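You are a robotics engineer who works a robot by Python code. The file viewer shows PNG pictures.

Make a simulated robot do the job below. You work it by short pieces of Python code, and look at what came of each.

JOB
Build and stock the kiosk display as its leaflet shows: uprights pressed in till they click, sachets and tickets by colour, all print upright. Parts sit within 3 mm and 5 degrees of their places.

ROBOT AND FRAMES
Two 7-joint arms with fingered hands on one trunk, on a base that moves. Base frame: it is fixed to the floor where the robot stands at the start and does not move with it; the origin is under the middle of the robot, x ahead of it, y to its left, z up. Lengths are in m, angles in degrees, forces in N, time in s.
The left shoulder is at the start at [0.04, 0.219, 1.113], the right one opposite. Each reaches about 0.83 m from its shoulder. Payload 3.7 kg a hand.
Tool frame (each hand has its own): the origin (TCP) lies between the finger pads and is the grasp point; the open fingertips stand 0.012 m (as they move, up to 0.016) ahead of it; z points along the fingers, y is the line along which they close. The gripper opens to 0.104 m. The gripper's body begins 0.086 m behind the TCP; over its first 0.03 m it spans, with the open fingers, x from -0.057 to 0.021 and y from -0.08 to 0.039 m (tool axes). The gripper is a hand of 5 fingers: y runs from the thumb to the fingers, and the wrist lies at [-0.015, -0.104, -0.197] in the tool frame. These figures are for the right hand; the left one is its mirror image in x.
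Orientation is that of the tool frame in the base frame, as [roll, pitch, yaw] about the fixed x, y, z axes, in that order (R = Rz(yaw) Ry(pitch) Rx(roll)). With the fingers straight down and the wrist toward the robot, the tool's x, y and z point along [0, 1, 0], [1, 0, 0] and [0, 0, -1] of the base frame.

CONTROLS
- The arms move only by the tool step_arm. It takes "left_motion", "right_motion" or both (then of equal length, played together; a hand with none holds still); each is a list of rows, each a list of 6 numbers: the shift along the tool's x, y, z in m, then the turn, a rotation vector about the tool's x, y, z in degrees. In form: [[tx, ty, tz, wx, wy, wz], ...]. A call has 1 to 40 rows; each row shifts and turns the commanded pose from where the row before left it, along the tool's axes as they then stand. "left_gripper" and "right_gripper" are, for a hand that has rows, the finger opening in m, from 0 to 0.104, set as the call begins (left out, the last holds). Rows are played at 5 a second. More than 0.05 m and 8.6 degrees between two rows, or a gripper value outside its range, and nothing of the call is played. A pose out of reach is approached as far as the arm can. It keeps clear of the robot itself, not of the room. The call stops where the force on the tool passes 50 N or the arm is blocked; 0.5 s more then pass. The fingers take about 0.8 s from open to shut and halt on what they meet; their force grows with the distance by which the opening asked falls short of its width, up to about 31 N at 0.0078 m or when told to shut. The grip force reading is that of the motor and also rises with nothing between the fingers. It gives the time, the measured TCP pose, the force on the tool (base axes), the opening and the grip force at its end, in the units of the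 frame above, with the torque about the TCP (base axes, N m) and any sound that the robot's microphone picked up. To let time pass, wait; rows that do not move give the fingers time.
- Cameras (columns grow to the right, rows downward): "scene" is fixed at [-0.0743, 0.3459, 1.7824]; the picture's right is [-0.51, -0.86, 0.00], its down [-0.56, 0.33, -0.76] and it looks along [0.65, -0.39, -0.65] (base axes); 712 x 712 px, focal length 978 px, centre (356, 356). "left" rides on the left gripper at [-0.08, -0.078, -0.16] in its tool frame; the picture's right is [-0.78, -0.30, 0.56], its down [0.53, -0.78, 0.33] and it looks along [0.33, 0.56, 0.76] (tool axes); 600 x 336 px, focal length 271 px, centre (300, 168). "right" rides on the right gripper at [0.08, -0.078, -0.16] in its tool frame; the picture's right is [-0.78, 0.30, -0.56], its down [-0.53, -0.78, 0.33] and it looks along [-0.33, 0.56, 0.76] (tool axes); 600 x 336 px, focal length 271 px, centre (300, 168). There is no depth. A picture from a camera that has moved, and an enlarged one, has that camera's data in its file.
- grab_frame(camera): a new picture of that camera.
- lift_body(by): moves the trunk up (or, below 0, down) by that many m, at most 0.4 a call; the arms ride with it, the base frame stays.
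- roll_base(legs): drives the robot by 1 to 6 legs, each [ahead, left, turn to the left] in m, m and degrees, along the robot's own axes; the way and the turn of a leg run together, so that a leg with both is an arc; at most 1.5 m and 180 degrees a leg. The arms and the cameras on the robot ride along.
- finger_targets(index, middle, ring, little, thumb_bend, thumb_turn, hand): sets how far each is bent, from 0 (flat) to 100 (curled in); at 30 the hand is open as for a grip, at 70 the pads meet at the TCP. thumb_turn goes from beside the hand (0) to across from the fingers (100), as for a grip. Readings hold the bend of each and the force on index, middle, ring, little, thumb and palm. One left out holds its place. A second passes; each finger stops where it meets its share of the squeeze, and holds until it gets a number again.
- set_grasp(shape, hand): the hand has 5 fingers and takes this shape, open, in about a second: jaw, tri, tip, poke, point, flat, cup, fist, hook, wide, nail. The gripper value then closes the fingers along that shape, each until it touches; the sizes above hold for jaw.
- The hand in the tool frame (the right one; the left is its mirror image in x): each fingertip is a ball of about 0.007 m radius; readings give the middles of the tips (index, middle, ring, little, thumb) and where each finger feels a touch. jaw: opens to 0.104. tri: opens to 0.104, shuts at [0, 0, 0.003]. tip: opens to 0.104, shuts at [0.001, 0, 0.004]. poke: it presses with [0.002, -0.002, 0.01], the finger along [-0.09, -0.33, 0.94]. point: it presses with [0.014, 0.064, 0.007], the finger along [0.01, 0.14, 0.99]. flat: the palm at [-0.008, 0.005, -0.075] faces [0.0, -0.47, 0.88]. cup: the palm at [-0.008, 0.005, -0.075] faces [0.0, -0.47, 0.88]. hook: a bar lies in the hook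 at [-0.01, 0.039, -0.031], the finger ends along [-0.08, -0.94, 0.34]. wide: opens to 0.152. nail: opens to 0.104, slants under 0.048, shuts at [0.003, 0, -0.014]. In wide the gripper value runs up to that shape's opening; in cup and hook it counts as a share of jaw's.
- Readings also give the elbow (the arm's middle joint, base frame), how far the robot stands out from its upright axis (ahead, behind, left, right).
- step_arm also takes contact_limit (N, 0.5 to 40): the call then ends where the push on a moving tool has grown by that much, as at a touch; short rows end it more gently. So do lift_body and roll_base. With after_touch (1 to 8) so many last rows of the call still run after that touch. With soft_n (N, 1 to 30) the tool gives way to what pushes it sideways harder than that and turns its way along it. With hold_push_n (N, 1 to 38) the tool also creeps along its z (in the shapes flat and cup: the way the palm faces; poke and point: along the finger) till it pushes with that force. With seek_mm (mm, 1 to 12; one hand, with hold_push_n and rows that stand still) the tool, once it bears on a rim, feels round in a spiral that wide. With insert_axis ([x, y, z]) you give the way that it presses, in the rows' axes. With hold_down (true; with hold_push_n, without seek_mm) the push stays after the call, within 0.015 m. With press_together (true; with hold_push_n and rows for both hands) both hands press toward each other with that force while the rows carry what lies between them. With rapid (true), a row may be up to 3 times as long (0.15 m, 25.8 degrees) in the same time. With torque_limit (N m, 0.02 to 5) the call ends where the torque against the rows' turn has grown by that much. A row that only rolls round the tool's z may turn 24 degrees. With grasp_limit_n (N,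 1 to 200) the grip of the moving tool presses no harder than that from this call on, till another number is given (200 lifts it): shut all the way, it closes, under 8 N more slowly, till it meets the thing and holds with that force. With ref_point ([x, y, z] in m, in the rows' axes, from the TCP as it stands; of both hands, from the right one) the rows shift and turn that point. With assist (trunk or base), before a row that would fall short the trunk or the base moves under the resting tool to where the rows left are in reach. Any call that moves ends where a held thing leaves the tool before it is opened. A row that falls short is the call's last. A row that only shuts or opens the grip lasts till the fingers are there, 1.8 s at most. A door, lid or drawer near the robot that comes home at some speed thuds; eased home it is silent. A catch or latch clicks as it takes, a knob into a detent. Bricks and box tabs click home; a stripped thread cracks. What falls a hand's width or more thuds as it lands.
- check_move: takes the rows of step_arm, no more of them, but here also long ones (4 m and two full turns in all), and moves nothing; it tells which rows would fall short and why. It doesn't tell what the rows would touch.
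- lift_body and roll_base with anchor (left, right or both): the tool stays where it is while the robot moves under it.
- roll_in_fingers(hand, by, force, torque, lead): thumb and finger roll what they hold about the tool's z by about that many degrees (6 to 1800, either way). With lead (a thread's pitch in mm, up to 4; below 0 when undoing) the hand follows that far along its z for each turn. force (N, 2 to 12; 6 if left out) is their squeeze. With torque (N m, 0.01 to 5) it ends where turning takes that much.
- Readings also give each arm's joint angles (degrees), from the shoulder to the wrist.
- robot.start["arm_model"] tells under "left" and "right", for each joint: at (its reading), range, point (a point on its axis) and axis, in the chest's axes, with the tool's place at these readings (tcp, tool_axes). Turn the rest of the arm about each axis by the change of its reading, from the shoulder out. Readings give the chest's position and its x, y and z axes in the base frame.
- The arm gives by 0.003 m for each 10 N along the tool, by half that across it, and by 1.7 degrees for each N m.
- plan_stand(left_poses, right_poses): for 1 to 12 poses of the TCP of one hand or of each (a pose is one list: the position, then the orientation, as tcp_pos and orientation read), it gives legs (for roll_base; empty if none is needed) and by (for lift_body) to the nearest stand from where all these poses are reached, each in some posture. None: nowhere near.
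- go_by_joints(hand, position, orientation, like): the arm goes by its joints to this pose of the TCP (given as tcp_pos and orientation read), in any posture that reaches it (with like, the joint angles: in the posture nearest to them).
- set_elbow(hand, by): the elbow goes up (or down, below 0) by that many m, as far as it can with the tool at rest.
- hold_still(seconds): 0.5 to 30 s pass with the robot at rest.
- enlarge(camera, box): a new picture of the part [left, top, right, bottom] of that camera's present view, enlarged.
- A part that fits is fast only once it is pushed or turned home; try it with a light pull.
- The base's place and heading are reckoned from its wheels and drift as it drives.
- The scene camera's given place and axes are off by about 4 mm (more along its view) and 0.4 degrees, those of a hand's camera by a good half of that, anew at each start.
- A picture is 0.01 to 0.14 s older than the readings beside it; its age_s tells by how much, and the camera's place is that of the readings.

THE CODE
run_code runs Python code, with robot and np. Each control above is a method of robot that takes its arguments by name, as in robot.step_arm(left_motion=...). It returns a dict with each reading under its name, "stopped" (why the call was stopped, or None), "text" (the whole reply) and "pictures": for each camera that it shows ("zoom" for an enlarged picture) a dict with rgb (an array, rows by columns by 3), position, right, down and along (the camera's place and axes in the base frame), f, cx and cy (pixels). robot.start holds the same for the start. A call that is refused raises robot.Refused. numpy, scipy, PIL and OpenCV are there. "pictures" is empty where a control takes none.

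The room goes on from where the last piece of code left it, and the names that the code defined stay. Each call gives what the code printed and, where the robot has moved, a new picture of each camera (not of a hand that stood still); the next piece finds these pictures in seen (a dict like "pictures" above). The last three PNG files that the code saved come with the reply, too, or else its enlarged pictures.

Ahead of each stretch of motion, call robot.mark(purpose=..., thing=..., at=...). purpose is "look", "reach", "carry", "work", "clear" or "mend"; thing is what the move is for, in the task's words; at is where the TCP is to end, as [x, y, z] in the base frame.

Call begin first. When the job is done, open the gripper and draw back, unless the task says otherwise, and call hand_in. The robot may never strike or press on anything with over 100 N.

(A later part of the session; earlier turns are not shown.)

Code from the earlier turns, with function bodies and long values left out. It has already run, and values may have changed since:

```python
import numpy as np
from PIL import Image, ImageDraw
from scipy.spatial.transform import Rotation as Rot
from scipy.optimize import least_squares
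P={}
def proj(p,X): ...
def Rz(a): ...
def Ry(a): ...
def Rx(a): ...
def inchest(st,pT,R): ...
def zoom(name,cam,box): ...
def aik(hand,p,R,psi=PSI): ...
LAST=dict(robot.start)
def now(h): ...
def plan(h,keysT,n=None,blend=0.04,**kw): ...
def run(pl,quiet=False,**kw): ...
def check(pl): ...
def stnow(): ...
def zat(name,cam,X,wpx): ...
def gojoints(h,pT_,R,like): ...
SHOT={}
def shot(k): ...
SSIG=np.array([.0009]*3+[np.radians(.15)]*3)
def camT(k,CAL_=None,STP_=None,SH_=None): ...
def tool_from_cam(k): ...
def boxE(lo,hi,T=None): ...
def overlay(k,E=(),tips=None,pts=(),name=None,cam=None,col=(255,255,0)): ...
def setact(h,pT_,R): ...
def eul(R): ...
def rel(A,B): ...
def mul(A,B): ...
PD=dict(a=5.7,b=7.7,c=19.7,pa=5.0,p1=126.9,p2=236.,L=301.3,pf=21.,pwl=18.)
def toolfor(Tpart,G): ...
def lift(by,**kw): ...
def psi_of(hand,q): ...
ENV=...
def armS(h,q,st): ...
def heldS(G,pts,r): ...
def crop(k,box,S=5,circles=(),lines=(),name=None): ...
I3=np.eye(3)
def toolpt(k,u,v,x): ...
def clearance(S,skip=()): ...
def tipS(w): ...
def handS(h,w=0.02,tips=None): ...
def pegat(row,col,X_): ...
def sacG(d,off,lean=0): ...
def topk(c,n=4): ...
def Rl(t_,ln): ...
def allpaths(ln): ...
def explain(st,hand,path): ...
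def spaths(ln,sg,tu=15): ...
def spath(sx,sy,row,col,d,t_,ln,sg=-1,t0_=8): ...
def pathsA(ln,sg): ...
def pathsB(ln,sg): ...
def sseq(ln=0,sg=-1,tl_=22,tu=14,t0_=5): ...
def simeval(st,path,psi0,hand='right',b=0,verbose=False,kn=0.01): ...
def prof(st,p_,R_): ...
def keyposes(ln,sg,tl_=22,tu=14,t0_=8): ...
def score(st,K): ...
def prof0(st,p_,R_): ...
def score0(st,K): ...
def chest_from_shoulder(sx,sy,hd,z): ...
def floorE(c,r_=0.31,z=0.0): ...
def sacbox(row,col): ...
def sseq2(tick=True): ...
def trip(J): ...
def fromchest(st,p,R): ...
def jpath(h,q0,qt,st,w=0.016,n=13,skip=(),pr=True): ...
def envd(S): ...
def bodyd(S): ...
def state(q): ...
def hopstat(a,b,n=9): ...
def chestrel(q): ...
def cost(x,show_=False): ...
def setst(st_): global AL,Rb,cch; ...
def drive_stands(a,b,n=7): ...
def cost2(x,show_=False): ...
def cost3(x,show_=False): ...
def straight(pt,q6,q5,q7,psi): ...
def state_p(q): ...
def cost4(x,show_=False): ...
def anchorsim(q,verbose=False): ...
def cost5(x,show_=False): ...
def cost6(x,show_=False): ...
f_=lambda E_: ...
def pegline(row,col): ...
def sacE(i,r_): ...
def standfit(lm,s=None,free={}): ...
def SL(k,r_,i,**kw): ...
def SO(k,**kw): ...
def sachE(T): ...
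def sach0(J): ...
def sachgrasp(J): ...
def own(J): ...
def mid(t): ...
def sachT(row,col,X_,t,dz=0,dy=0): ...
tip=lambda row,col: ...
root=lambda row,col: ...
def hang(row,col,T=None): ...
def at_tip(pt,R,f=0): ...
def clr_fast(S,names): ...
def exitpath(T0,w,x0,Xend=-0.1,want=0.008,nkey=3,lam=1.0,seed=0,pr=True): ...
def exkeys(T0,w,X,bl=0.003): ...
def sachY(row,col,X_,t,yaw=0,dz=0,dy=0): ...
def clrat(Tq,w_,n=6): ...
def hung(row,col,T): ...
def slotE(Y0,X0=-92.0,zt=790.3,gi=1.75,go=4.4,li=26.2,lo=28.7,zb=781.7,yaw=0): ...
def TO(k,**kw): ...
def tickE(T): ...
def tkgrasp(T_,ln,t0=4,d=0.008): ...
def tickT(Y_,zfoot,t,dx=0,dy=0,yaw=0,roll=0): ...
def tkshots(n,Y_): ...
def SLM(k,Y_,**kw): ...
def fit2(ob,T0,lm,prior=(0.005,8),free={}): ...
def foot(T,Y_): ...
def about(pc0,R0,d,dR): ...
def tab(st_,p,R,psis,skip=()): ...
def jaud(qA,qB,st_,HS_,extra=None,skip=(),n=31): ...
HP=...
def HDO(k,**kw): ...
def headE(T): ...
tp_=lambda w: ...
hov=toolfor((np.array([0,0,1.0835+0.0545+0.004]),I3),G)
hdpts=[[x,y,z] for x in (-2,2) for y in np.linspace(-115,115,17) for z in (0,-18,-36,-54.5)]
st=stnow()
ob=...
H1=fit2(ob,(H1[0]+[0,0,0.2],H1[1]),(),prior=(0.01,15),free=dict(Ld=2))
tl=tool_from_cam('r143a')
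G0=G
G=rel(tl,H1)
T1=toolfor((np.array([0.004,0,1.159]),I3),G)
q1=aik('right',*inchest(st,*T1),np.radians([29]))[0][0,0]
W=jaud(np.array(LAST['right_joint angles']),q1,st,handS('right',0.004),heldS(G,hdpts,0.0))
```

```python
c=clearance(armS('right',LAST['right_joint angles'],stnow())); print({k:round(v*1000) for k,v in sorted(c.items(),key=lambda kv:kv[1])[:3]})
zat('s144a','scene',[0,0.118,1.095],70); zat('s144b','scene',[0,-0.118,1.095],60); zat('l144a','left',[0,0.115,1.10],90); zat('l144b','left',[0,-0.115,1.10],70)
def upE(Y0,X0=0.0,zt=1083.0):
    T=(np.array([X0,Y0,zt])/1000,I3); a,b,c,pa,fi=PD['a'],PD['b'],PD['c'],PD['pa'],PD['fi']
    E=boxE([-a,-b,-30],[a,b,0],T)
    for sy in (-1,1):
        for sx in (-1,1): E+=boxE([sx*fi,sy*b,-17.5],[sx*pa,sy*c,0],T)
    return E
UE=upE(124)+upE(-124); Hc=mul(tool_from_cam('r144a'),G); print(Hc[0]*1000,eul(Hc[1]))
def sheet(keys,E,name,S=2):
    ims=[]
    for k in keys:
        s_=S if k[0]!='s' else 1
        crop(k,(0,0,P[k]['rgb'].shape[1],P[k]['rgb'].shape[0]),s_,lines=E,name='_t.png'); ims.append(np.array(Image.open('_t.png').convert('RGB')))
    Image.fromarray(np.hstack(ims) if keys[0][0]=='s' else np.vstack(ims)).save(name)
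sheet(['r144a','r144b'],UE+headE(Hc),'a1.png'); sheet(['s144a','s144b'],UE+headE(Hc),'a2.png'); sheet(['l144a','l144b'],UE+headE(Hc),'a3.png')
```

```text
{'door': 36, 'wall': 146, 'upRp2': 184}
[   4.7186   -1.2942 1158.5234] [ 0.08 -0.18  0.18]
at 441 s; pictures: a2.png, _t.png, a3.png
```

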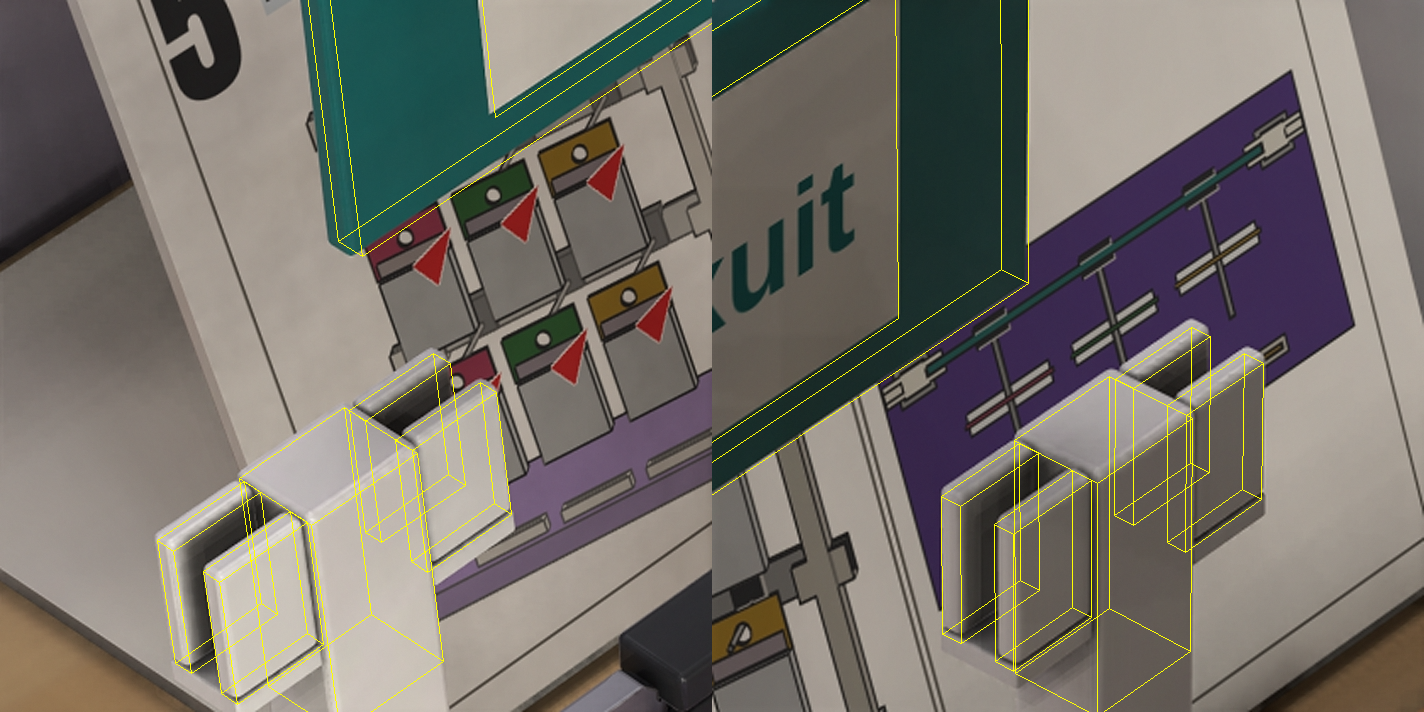

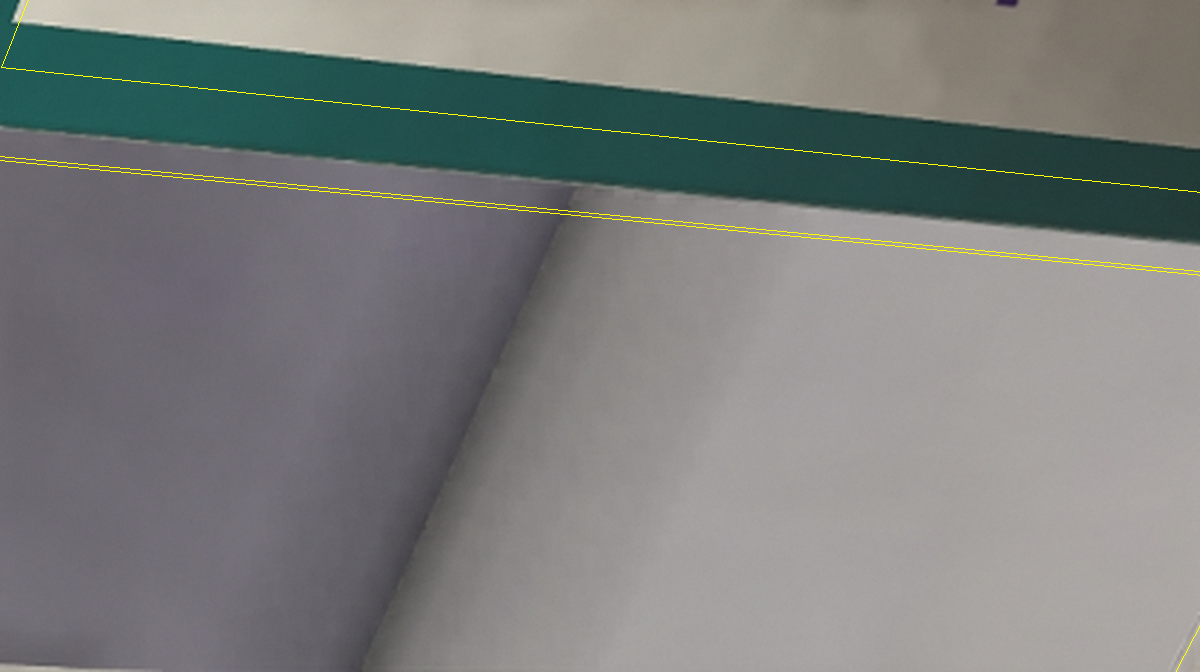

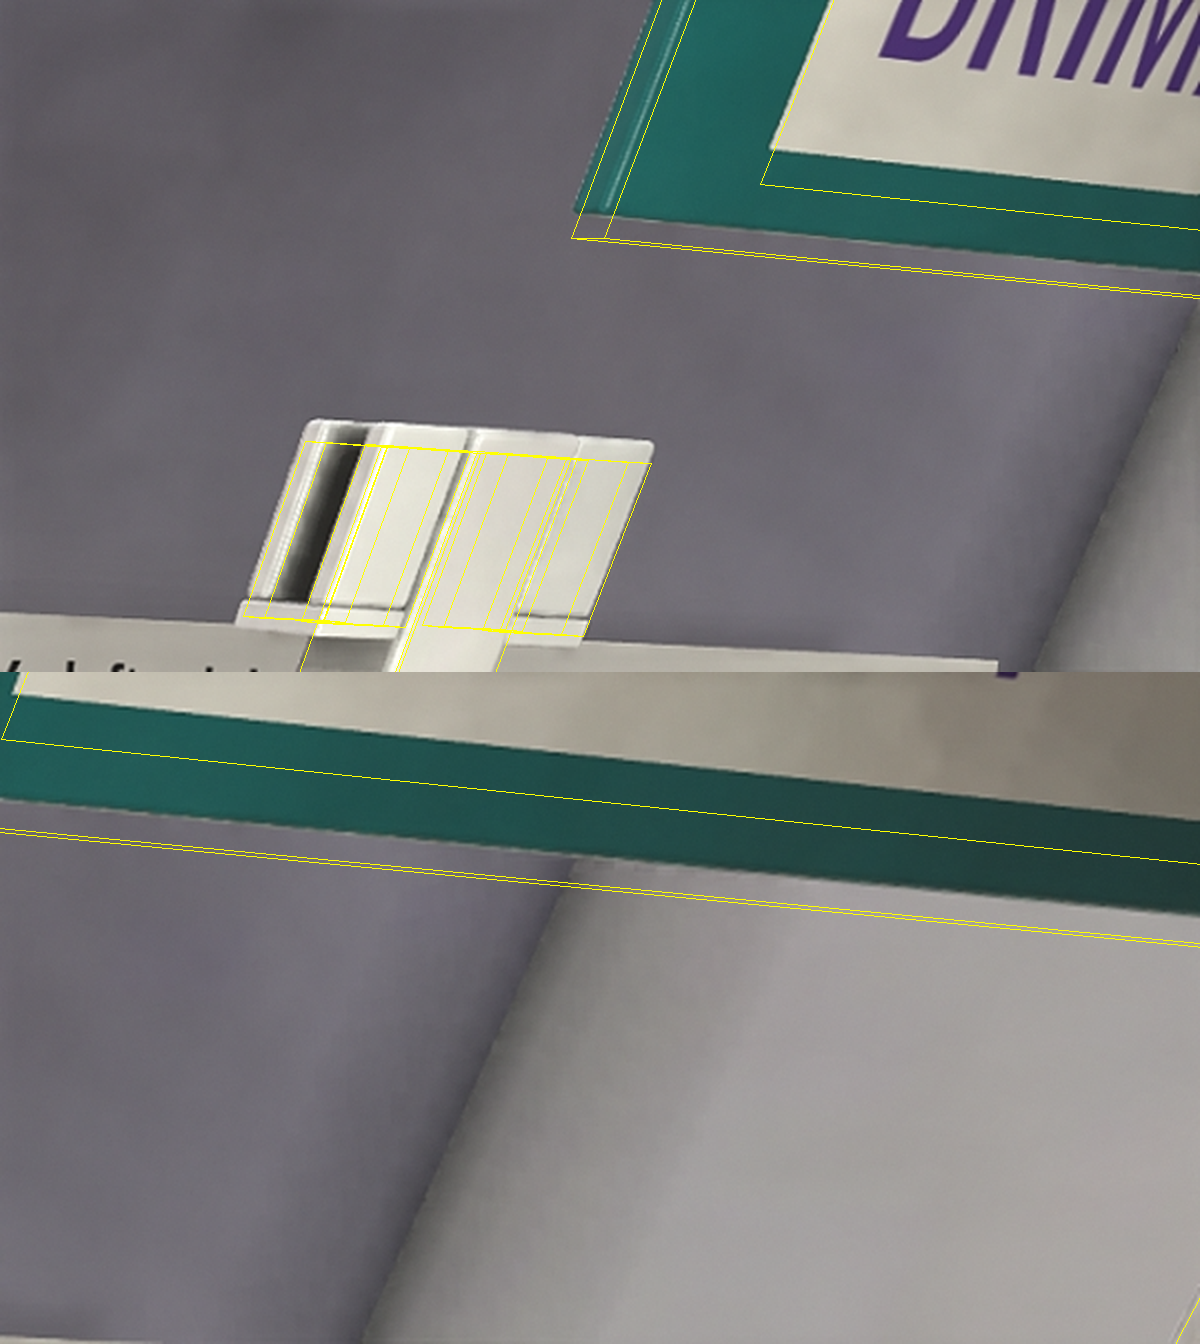

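```python
def sheet(keys,E,name,S=2):
    ims=[]
    for k in keys:
        s_=S if k[0]!='s' else 1; im=Image.fromarray(P[k]['rgb']); im=im.resize((im.width*s_,im.height*s_),Image.LANCZOS); d=ImageDraw.Draw(im); c=camT(k)
        for a_,b_ in E: d.line([tuple(proj(c,a_)*s_),tuple(proj(c,b_)*s_)],fill=(255,255,0),width=1)
        ims.append(np.array(im))
    Image.fromarray(np.hstack(ims) if keys[0][0]=='s' else np.vstack(ims)).save(name)
sheet(['r144a','r144b'],UE+headE(Hc),'a1.png'); sheet(['r144a','r144b'],[],'a2.png'); sheet(['s144a','s144b'],[],'a3.png')
```

```text
at 441 s; pictures: a1.png, a2.png, a3.png
```

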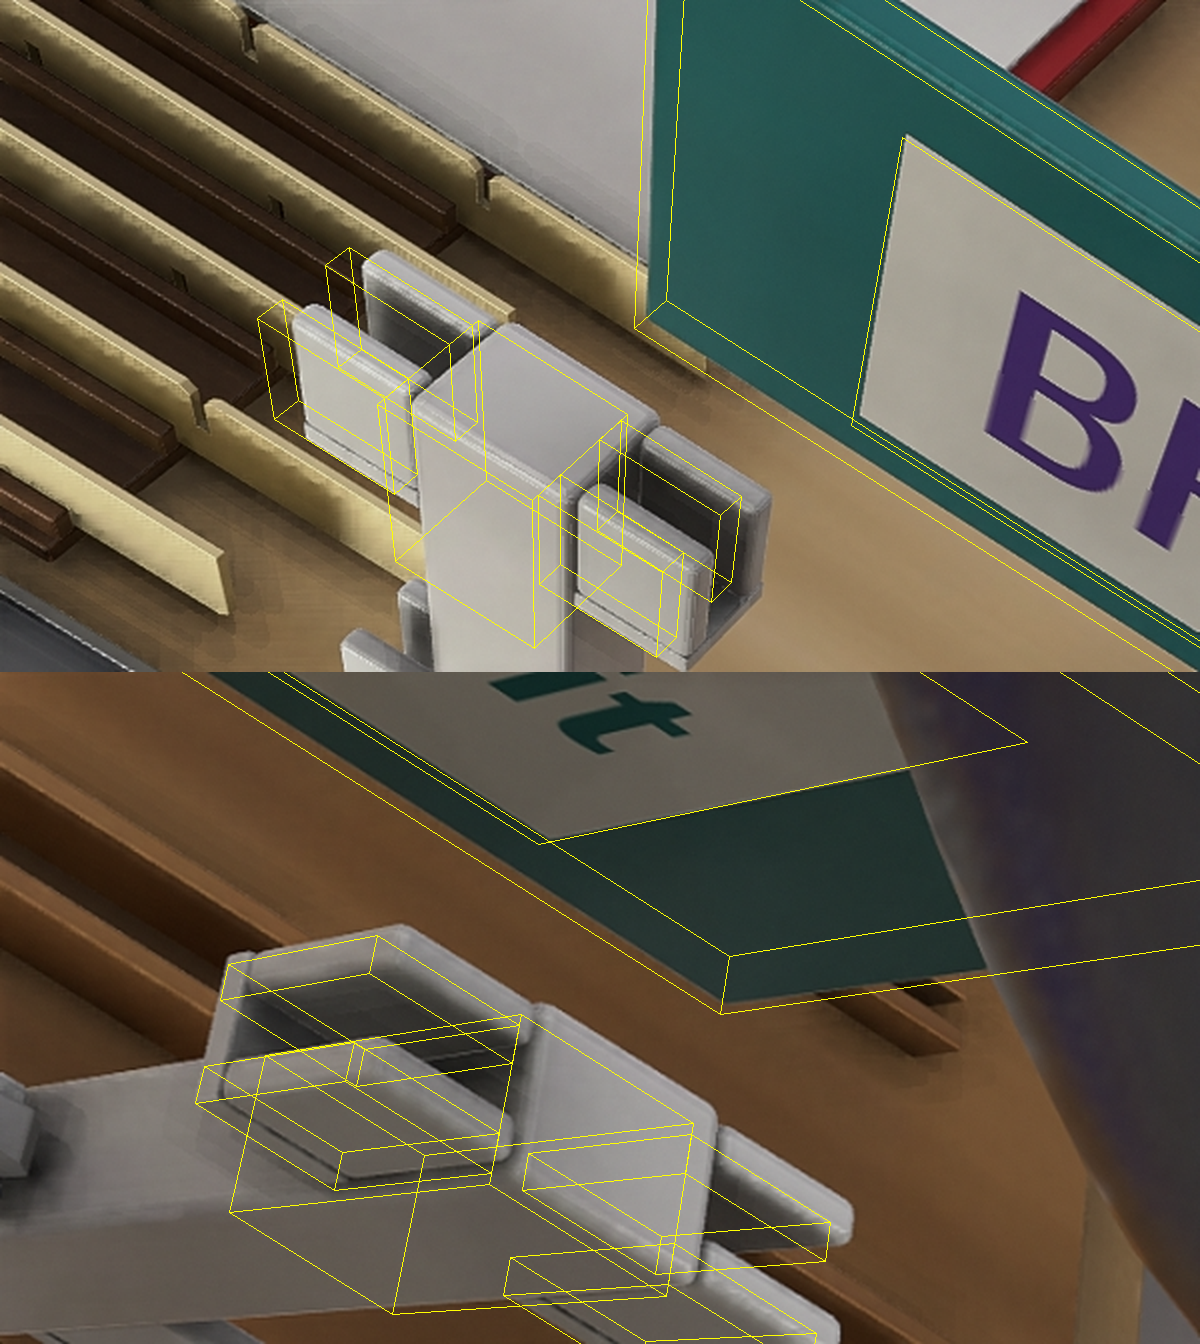

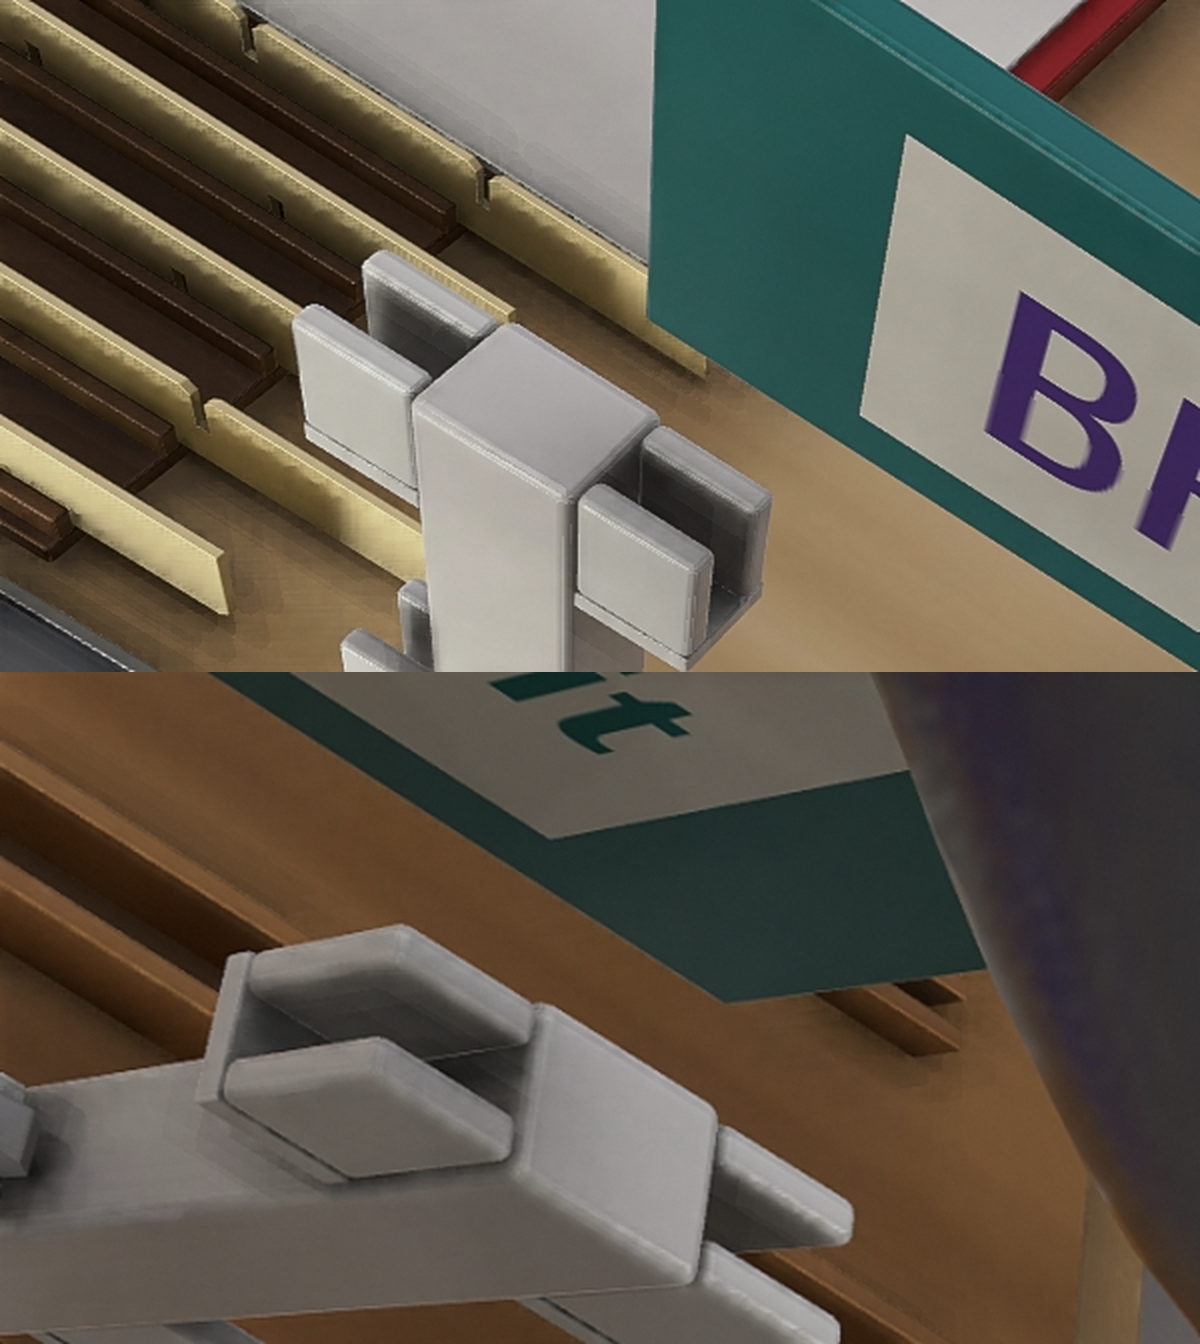

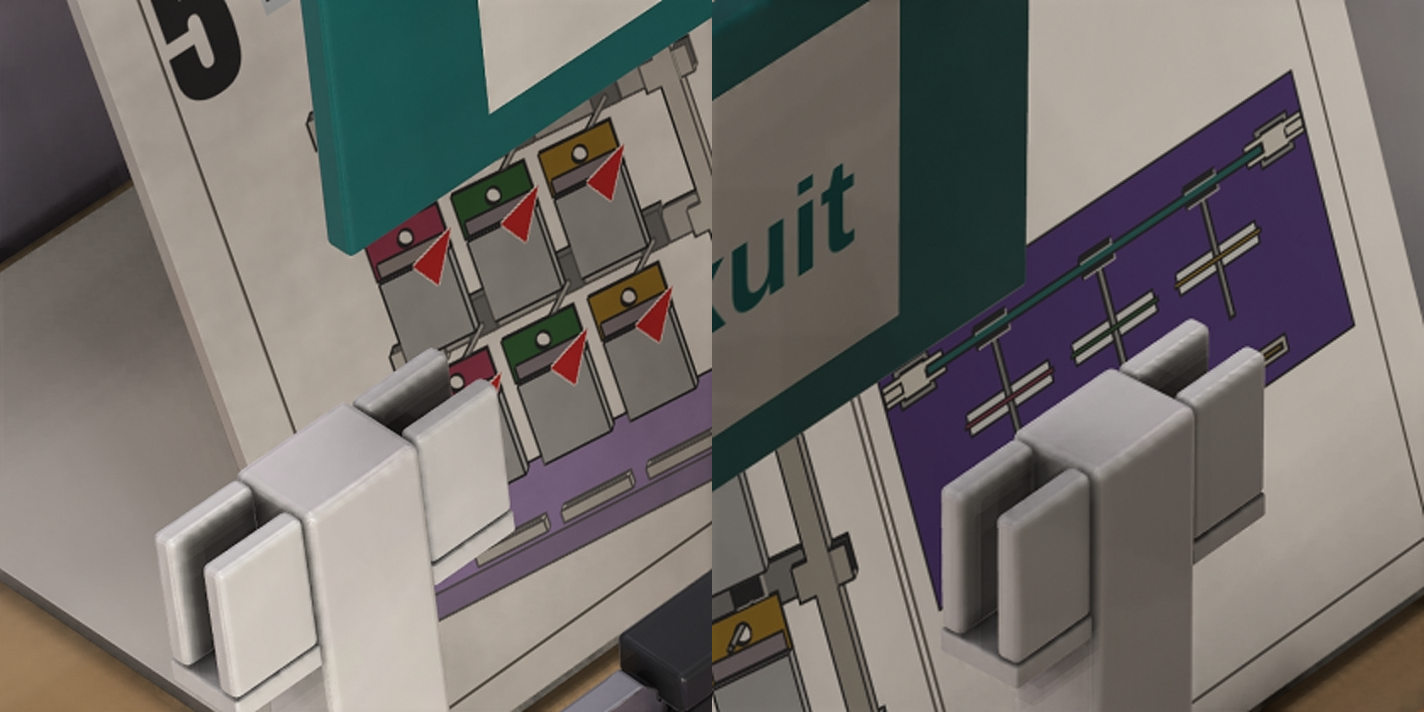

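```python
from scipy import ndimage
from scipy.spatial import ConvexHull
GP=dict(LX=0.,LY=124.,Lz=1083.3,La=0.,RX=0.,RY=-124.,Rz_=1083.3,Ra=0.,ua=5.9,ub=7.7,uc=20.,upa=5.0,ufi=2.4,ur=0.8,hr_=0.7,Ht=2.0,Hw=115.2,Hh=54.8,Lw=95.2,Lu=7.4,Ld=47.5)
GS=dict(LX=1.,LY=1.,Lz=1.,La=.5,RX=1.,RY=1.,Rz_=1.,Ra=.5,ua=.4,ub=.4,uc=.4,upa=.4,ufi=.4,ur=.3,hr_=.3,Ht=.2,Hw=.4,Hh=.4,Lw=.5,Lu=.5,Ld=.7)
GP0=dict(GP)
def upT(s,g): return (np.array([g['LX'],g['LY'],g['Lz']])/1000,Rz(g['La'])) if s=='L' else (np.array([g['RX'],g['RY'],g['Rz_']])/1000,Rz(g['Ra']))
def boxes(TH,g):
    B=[('H',TH,np.array([-g['Ht'],-g['Hw'],-g['Hh']]),np.array([g['Ht'],g['Hw'],0]),g['hr_'])]
    for s in 'LR':
        T=upT(s,g); B.append((s,T,np.array([-g['ua'],-g['ub'],-45]),np.array([g['ua'],g['ub'],0]),g['ur']))
        for sy in (-1,1):
            ys=sorted([sy*g['ub'],sy*g['uc']])
            for sx in (-1,1):
                xs=sorted([sx*g['ufi'],sx*g['upa']]); B.append((s,T,np.array([xs[0],ys[0],-17.5]),np.array([xs[1],ys[1],0]),g['ur']))
            B.append((s+'f',T,np.array([-g['upa'],ys[0],-20.4]),np.array([g['upa'],ys[1],-17.5]),0.3))
    B.append(('lab',TH,np.array([-g['Ht']-0.05,-g['Lw'],-g['Ld']]),np.array([-g['Ht']-0.04,g['Lw'],-g['Lu']]),0.0))
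    return B
SG=np.array([[i,j,k] for i in (0,1) for j in (0,1) for k in (0,1)])
def core(b):
    _,T,lo,hi,r_=b; return T[0]+(np.where(SG,hi-r_,lo+r_)/1000)@T[1].T
def gpt(s,e,TH,g):
    v=np.array(eval(e,{},g),float)/1000; T=TH if s=='H' else upT(s,g); return T[0]+T[1]@v
def hits(b,o,X,m=0.0):
    _,T,lo,hi,_r=b; o_=(o-T[0])@T[1]*1000; d=((X-T[0])@T[1]*1000)-o_; d=np.where(np.abs(d)<1e-9,1e-9,d)
    t0=(lo-m-o_)/d; t1=(hi+m-o_)/d; tn=np.minimum(t0,t1).max(1); tf=np.maximum(t0,t1).min(1); return tn<tf,tn
def findedges(keys,TH,g,rng=5,step=7,thr=5.0):
    B=boxes(TH,g); out=[]
    for k in keys:
        c=camT(k); im=ndimage.gaussian_filter(P[k]['rgb'].astype(float),(1.0,1.0,0)); Hh_,Ww=im.shape[:2]
        for bi,b in enumerate(B):
            if b[0].endswith('f'): continue
            C=core(b); uv=proj(c,C); cen=uv.mean(0)
            if b[0]=='lab': ed=[(0,1),(1,3),(3,2),(2,0)]
            else: h=ConvexHull(uv).vertices; ed=list(zip(h,np.roll(h,-1)))
            for i,j in ed:
                L_=np.linalg.norm(uv[j]-uv[i])
                if L_<12: continue
                t=np.arange(5,L_-4,step)/L_
                if not len(t): continue
                X=C[i]+t[:,None]*(C[j]-C[i]); u=proj(c,X); dr=(uv[j]-uv[i])/L_; n=np.array([-dr[1],dr[0]]); n*=np.sign((uv[i]-cen)@n)
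                z=(X-c['position'])@c['along']; rp=b[4]/1000*c['f']/z; u=u+n*rp[:,None]
                ok=(u[:,0]>rng+3)&(u[:,0]<Ww-rng-3)&(u[:,1]>rng+3)&(u[:,1]<Hh_-rng-3)
                if b[0] in 'LR': ok&=((X-b[1][0])@b[1][1])[:,2]>-0.040
                uo=u+n*3; Xo=c['position']+z[:,None]*(c['along']+(uo[:,:1]-c['cx'])/c['f']*c['right']+(uo[:,1:]-c['cy'])/c['f']*c['down'])
                for bj,b2 in enumerate(B):
                    if bj==bi or b2[0]=='lab': continue
                    hh,tn=hits(b2,c['position'],Xo,0.15)
                    if b[0]=='lab' and b2[0]=='H': continue
                    if b2[0][0]==b[0][0] and b[0]!='lab': ok&=~hh
                    else: ok&=~(hh&(tn<1.0))
                for m in np.where(ok)[0]:
                    s=np.arange(-rng,rng+0.01,0.25); pr_=np.zeros((len(s),3))
                    for a_ in (-2,0,2):
                        pts=u[m]+s[:,None]*n+a_*dr-0.5
                        pr_+=np.stack([ndimage.map_coordinates(im[...,ch],[pts[:,1],pts[:,0]],order=1) for ch in range(3)],1)/3
                    gr=np.linalg.norm(pr_[8:]-pr_[:-8],axis=1)/2; jx=gr.argmax()
                    if gr[jx]<thr or jx<1 or jx>len(gr)-2: continue
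                    out.append((k,bi,i,j,t[m],n,u[m]+s[jx+4]*n))
    return out
def bundle(pts,edges,TH0,free=None,hprior=(5,5),pw=2.0,ew=1.0,hfix=False):
    free=list(GS) if free is None else free; ks=sorted(set([o[0] for o in pts]+[e[0] for e in edges])); shots=sorted(set(shot(k) for k in ks)-{('scene',)}); n0=6+6*len(shots)
    EG={}
    for e in edges: EG.setdefault(e[:4],[]).append(e[4:])
    EG={kk:(np.array([x[0] for x in v]),np.array([x[1] for x in v]),np.array([x[2] for x in v])) for kk,v in EG.items()}
    def un(x): return (TH0[0]+x[:3]/1000,Rot.from_rotvec(x[3:6]/1000).as_matrix()@TH0[1]),{s:x[6+6*j:12+6*j]/1000 for j,s in enumerate(shots)},{**GP,**{k:GP[k]+x[n0+j] for j,k in enumerate(free)}}
    def res(x,raw=False):
        T,H,g=un(x); Q={k:camT(k,SH_=H) for k in ks}; B=boxes(T,g); C=[core(b) for b in B]
        r1=np.array([proj(Q[k],gpt(s,e,T,g))-[u,v] for k,s,e,u,v in pts]).reshape(-1); r2=[np.zeros(0)]; w2=[np.zeros(0)]
        for (k,bi,i,j),(t,n,u) in EG.items():
            X=C[bi][i]+t[:,None]*(C[bi][j]-C[bi][i]); c=Q[k]; z=(X-c['position'])@c['along']
            r2.append(((proj(c,X)-u)*n).sum(1)+B[bi][4]/1000*c['f']/z); w2.append(np.full(len(t),1/np.sqrt(max(1,len(t)/4))))
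        r2=np.concatenate(r2); w2=np.concatenate(w2)
        if raw: return r1,r2
        rob=lambda r,s:np.sign(r)*np.sqrt(np.log1p((r/s)**2))*s
        return np.concatenate([rob(r1,4)/pw,rob(r2,1.2)*w2/ew,x[:3]/hprior[0],x[3:6]/1000/np.radians(hprior[1])]+[H[s]/SSIG/1.5 for s in shots]+[np.array([(g[k]-GP0[k])/GS[k] for k in free])])
    x0=np.zeros(n0+len(free))
    for j,s in enumerate(shots): x0[6+6*j:12+6*j]=SHOT.get(s,np.zeros(6))*1000
    o=least_squares(res,x0,method='lm',diff_step=None); T,H,g=un(o.x); r1,r2=res(o.x,True); SHOT.update(H); GP.update(g)
    print('header',(T[0]*1000).round(2),eul(T[1]),'pts rms %.1f'%(np.sqrt(np.mean(r1**2)) if len(r1) else 0),'edges',len(r2),'med %.2f'%(np.median(np.abs(r2)) if len(r2) else 0))
    return T
def ends(T):
    o={}
    for s,sy in (('L',1),('R',-1)):
        U=upT(s,GP); p=lambda y:(U[1].T@(T[0]+T[1]@np.array([0,sy*y,-GP['Hh']])/1000-U[0]))*1000
        e=p(GP['Hw']); o[s]=dict(dX=round(float((e[0]+p(104)[0])/2),2),gap=round(float(abs(e[1])-GP['ub']),2),dz=round(float(e[2]),2))
    print(o); return o
def ovl(keys,T,name,edges=(),S=2):
    ims=[]
    for k in keys:
        s_=S if k[0]!='s' else 1; im=Image.fromarray(P[k]['rgb']); im=im.resize((im.width*s_,im.height*s_),Image.LANCZOS); d=ImageDraw.Draw(im); c=camT(k)
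        for b in boxes(T,GP):
            if b[0].endswith('f'): continue
            C=core(b); uv=proj(c,C); z=(C-c['position'])@c['along']; an=np.linspace(0,6.2832,16,endpoint=False)
            al=np.concatenate([uv[i]+(b[4]/1000*c['f']/z[i]+1e-3)*np.c_[np.cos(an),np.sin(an)] for i in range(8)]); h=ConvexHull(al).vertices
            d.line([tuple(al[i]*s_) for i in list(h)+[h[0]]],fill=(255,255,0),width=1)
        for e in edges:
            if e[0]==k: u,v=e[6]*s_; d.ellipse([u-1,v-1,u+1,v+1],fill=(255,0,0))
        ims.append(np.array(im))
    Image.fromarray(np.hstack(ims) if keys[0][0]=='s' else np.vstack(ims)).save(name)
def UPp(k,s,sc=1,**kw):
    m=dict(bl='[ua-.2,ub-.2,-.1]',br='[ua-.2,-ub+.2,-.1]',fr='[-ua+.2,-ub+.2,-.1]',fl='[-ua+.2,ub-.2,-.1]',pbl='[upa-.2,uc-.2,-.1]',pbr='[upa-.2,-uc+.2,-.1]',pfl='[-upa+.2,uc-.2,-.1]',pfr='[-upa+.2,-uc+.2,-.1]')
    return [(k,s,m[n],u/sc,v/sc) for n,(u,v) in kw.items()]
def HDp(k,sc=1,**kw): return [(k,'H',HP[n],u/sc,v/sc) for n,(u,v) in kw.items()]
pts=UPp('r144a','L',2,bl=(510,321),br=(659,414),fr=(568,497),fl=(412,403),pbr=(772,494),pfr=(695,568),pbl=(382,249),pfl=(292,320))+HDp('r144a',2,BL=(647,318),lTL=(906,134),lBL=(860,414))
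pts+=UPp('r144b','R',2,bl=(546,330),br=(718,440),fr=(692,613),fl=(515,500),pbl=(404,251),pbr=(854,535))+HDp('r144b',2,BR=(726,331),lBR=(552,167))
pts+=UPp('s144a','L',br=(347,404),fr=(417,447),fl=(308,519),bl=(238,477))+HDp('s144a',BL=(352,256),BLb=(329,243),lBL=(490,114))
pts+=UPp('s144b','R',br=(403,368),fr=(481,407),fl=(385,476),bl=(304,434))+HDp('s144b',BR=(313,281),lBR=(187,314))+HDp('s144',TL=(107,417),TR=(560,131),lTL=(152,406),lTR=(526,169))
pts+=UPp('l144a','L',2,fl=(472,429),fr=(580,435),pfr=(655,441),pbl=(311,419))+HDp('l144a',2,BL=(606,213),BLb=(574,211),lBL=(771,149))
H2=bundle(pts,[],Hc); ends(H2)
zat('s144c','scene',[0,0.105,1.135],90); zat('s144d','scene',[0,-0.105,1.135],80); zoom('r144c','right',[130,95,250,162]); zat('l144c','left',[0,0.09,1.14],110)
K144=['r144a','r144b','r144c','s144a','s144b','s144c','s144d','l144a','l144c']
for rg in (6,4):
    E144=findedges(K144,H2,GP,rng=rg); H2=bundle(pts,E144,H2,pw=4); ends(H2)
print({k:round(v,2) for k,v in GP.items()})
ovl(['r144a','r144b'],H2,'a1.png',E144); ovl(['s144a','s144b'],H2,'a2.png',E144); ovl(['l144a','l144c'],H2,'a3.png',E144)
```

```text
header [   3.23   -0.13 1159.47] [ 0.   -1.39  0.01] pts rms 1.1 edges 0 med 0.00
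{'L': {'dX': 3.97, 'gap': 0.76, 'dz': 21.61}, 'R': {'dX': 4.33, 'gap': 1.44, 'dz': 21.11}}
header [   3.46    0.08 1159.78] [ 0.1  -0.97  0.05] pts rms 2.0 edges 1946 med 0.17
{'L': {'dX': 4.07, 'gap': 0.49, 'dz': 21.16}, 'R': {'dX': 4.11, 'gap': 1.53, 'dz': 20.95}}
header [   3.46    0.08 1159.76] [ 0.1  -0.98  0.05] pts rms 2.0 edges 2016 med 0.21
{'L': {'dX': 4.06, 'gap': 0.48, 'dz': 21.21}, 'R': {'dX': 4.13, 'gap': 1.57, 'dz': 20.99}}
{'LX': np.float64(0.22), 'LY': np.float64(123.89), 'Lz': np.float64(1083.76), 'La': np.float64(0.09), 'RX': np.float64(0.47), 'RY': np.float64(-124.64), 'Rz_': np.float64(1083.57), 'Ra': np.float64(0.32), 'ua': np.float64(5.81), 'ub': np.float64(7.68), 'uc': np.float64(19.87), 'upa': np.float64(5.18), 'ufi': np.float64(2.41), 'ur': np.float64(0.43), 'hr_': np.float64(1.1), 'Ht': np.float64(2.16), 'Hw': np.float64(115.55), 'Hh': np.float64(55.01), 'Lw': np.float64(95.26), 'Lu': np.float64(7.56), 'Ld': np.float64(47.67)}
at 441 s; pictures: a1.png, a2.png, a3.png
```

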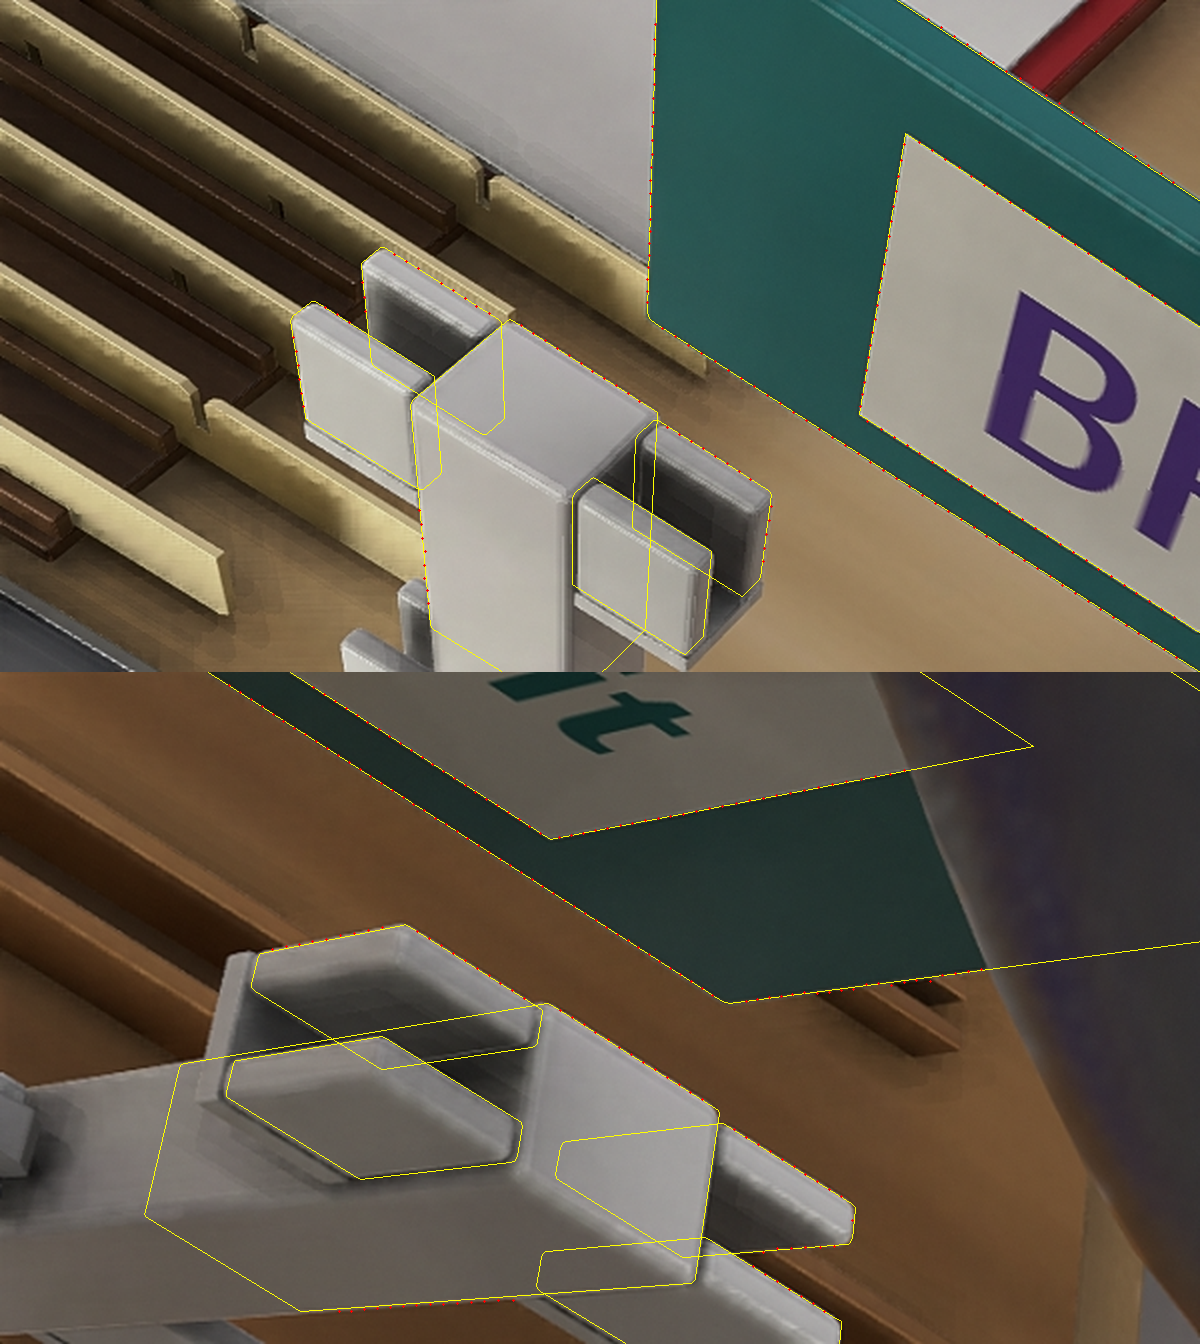

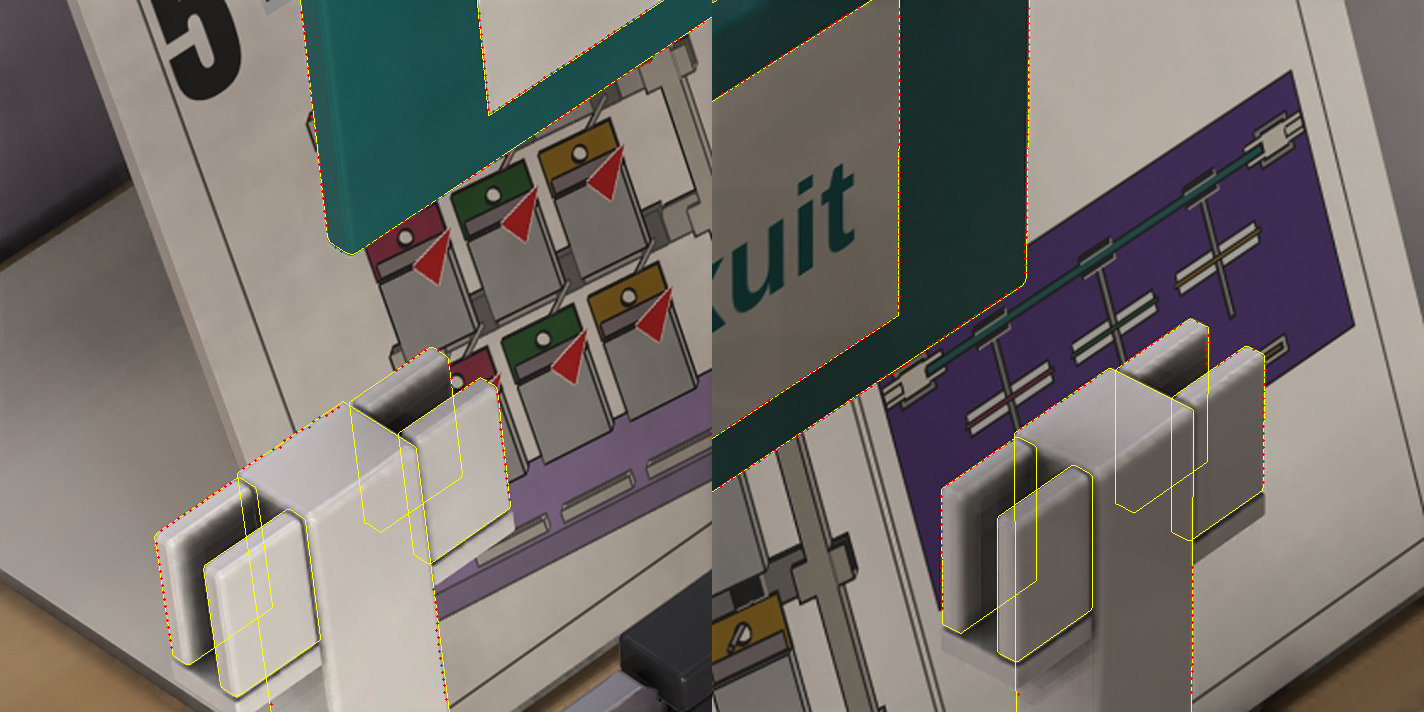

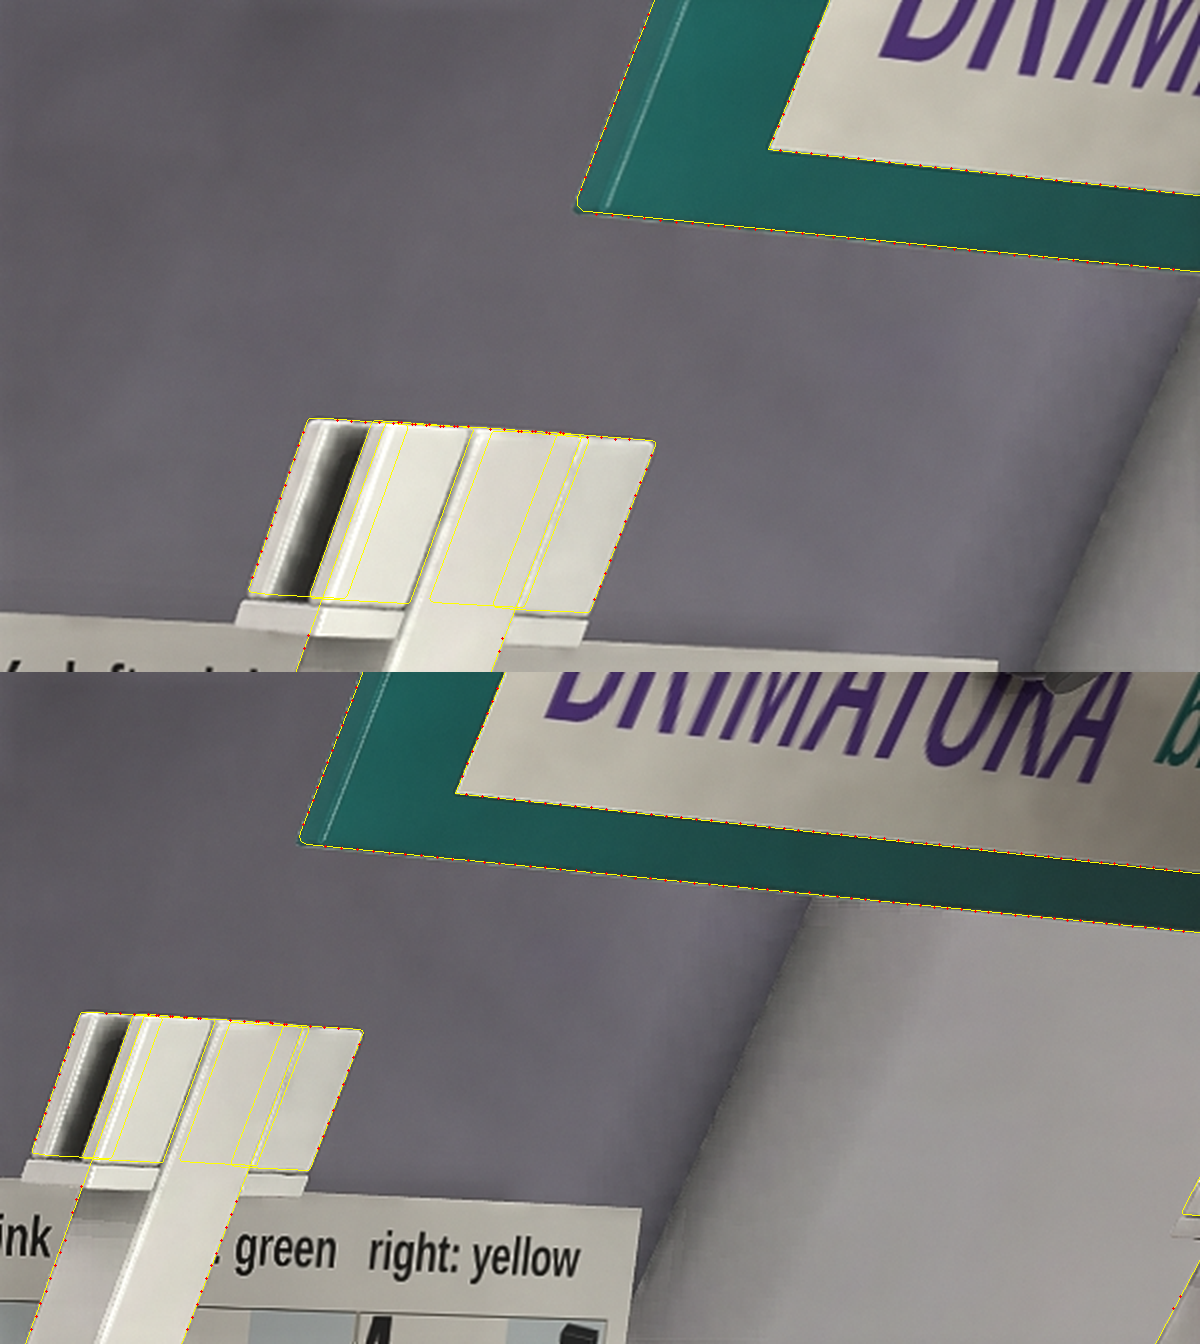

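```python
def Htarget(dz,dx=0.,dy=0.,roll=0.,pitch=0.,yaw=0.):
    ya=np.degrees(np.arctan2(GP['RX']-GP['LX'],248)); R=Rz(ya+yaw)@Ry(pitch)@Rx(roll)
    b=np.array([(GP['LX']+GP['RX'])/2+dx,(GP['LY']+GP['RY'])/2+dy,(GP['Lz']+GP['Rz_'])/2+dz])/1000
    return (b+R@np.array([0,0,GP['Hh']/1000]),R)
def hshots(n,zc=1.09):
    zat('r%da'%n,'right',[0,0.112,zc+0.003],130); zat('r%db'%n,'right',[0,-0.113,zc-0.002],100); zoom('r%dc'%n,'right',[130,95,250,162])
    zat('s%da'%n,'scene',[0,0.115,zc],70); zat('s%db'%n,'scene',[0,-0.115,zc],60); zat('s%dc'%n,'scene',[0,0.105,zc+0.03],90); zat('s%dd'%n,'scene',[0,-0.105,zc+0.03],80)
    zat('l%da'%n,'left',[0,0.112,zc],90); zat('l%dc'%n,'left',[0,0.09,zc+0.025],110); zat('l%db'%n,'left',[0,-0.115,zc],70)
    return ['r%d%s'%(n,c) for c in 'abc']+['s%d%s'%(n,c) for c in 'abcd']+['l%d%s'%(n,c) for c in 'abc']
def hfit(K,T,rngs=(10,6,4),free=('LX','LY','RX','RY')):
    for rg in rngs:
        E=findedges(K,T,GP,rng=rg); T=bundle([],E,T,free=list(free),hprior=(2,2))
    ends(T); return T,E
tl=tool_from_cam('r144a'); G=rel(tl,H2); setact('right',*tl); dSH=SHOT[shot('r144a')].copy()
Tt=Htarget(2.5); T2=toolfor(Tt,G)
pl=plan('right',[(toolfor(Htarget(10),G)[0],T2[1],0.004),T2],v=0.007); print(len(pl))
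if check({'right':pl}):
    r=run({'right':pl+[pl[-1]]},contact_limit=3); print('psi',psi_of('right',LAST['right_joint angles']))
    K145=hshots(145); SHOT[shot('r145a')]=dSH.copy(); print(shot('l145a') in SHOT)
    Hp=mul(tool_from_cam('r145a'),G); ends(Hp)
    ovl(['r145a','r145b'],Hp,'a1.png'); ovl(['s145a','s145b'],Hp,'a2.png'); ovl(['l145a','l145b'],Hp,'a3.png')
```

```text
5
{'right': 5} every row is in reach
t 442.9 stopped: None
right T [   2.1    0.6 1123.1] err [ 1.6 -1.1 -0.7] [-0.18  0.34 -0.11] F [0.  0.1 0.3] w 0.001 g 5.4 ff [2.5, 0.9, 0.5, 0.0, 4.2, 0.0]
   q [64.4, 54.8, -38.1, 103.6, 55.3, -87.2, 48.2] elbow [-0.255 -0.271  1.152]
right_touch [[0.007, 0.0017, 0.0028], [-0.01, 0.0005, 0.0031], [-0.0269, -0.0033, -0.0019], None, [-0.001, -0.0025, 0.0029]]
psi 53.50717178008091
False
{'L': {'dX': -0.27, 'gap': 2.0, 'dz': 0.63}, 'R': {'dX': -0.34, 'gap': 0.06, 'dz': 0.82}}
at 443 s; pictures: scene, right, a1.png, a2.png, a3.png
```

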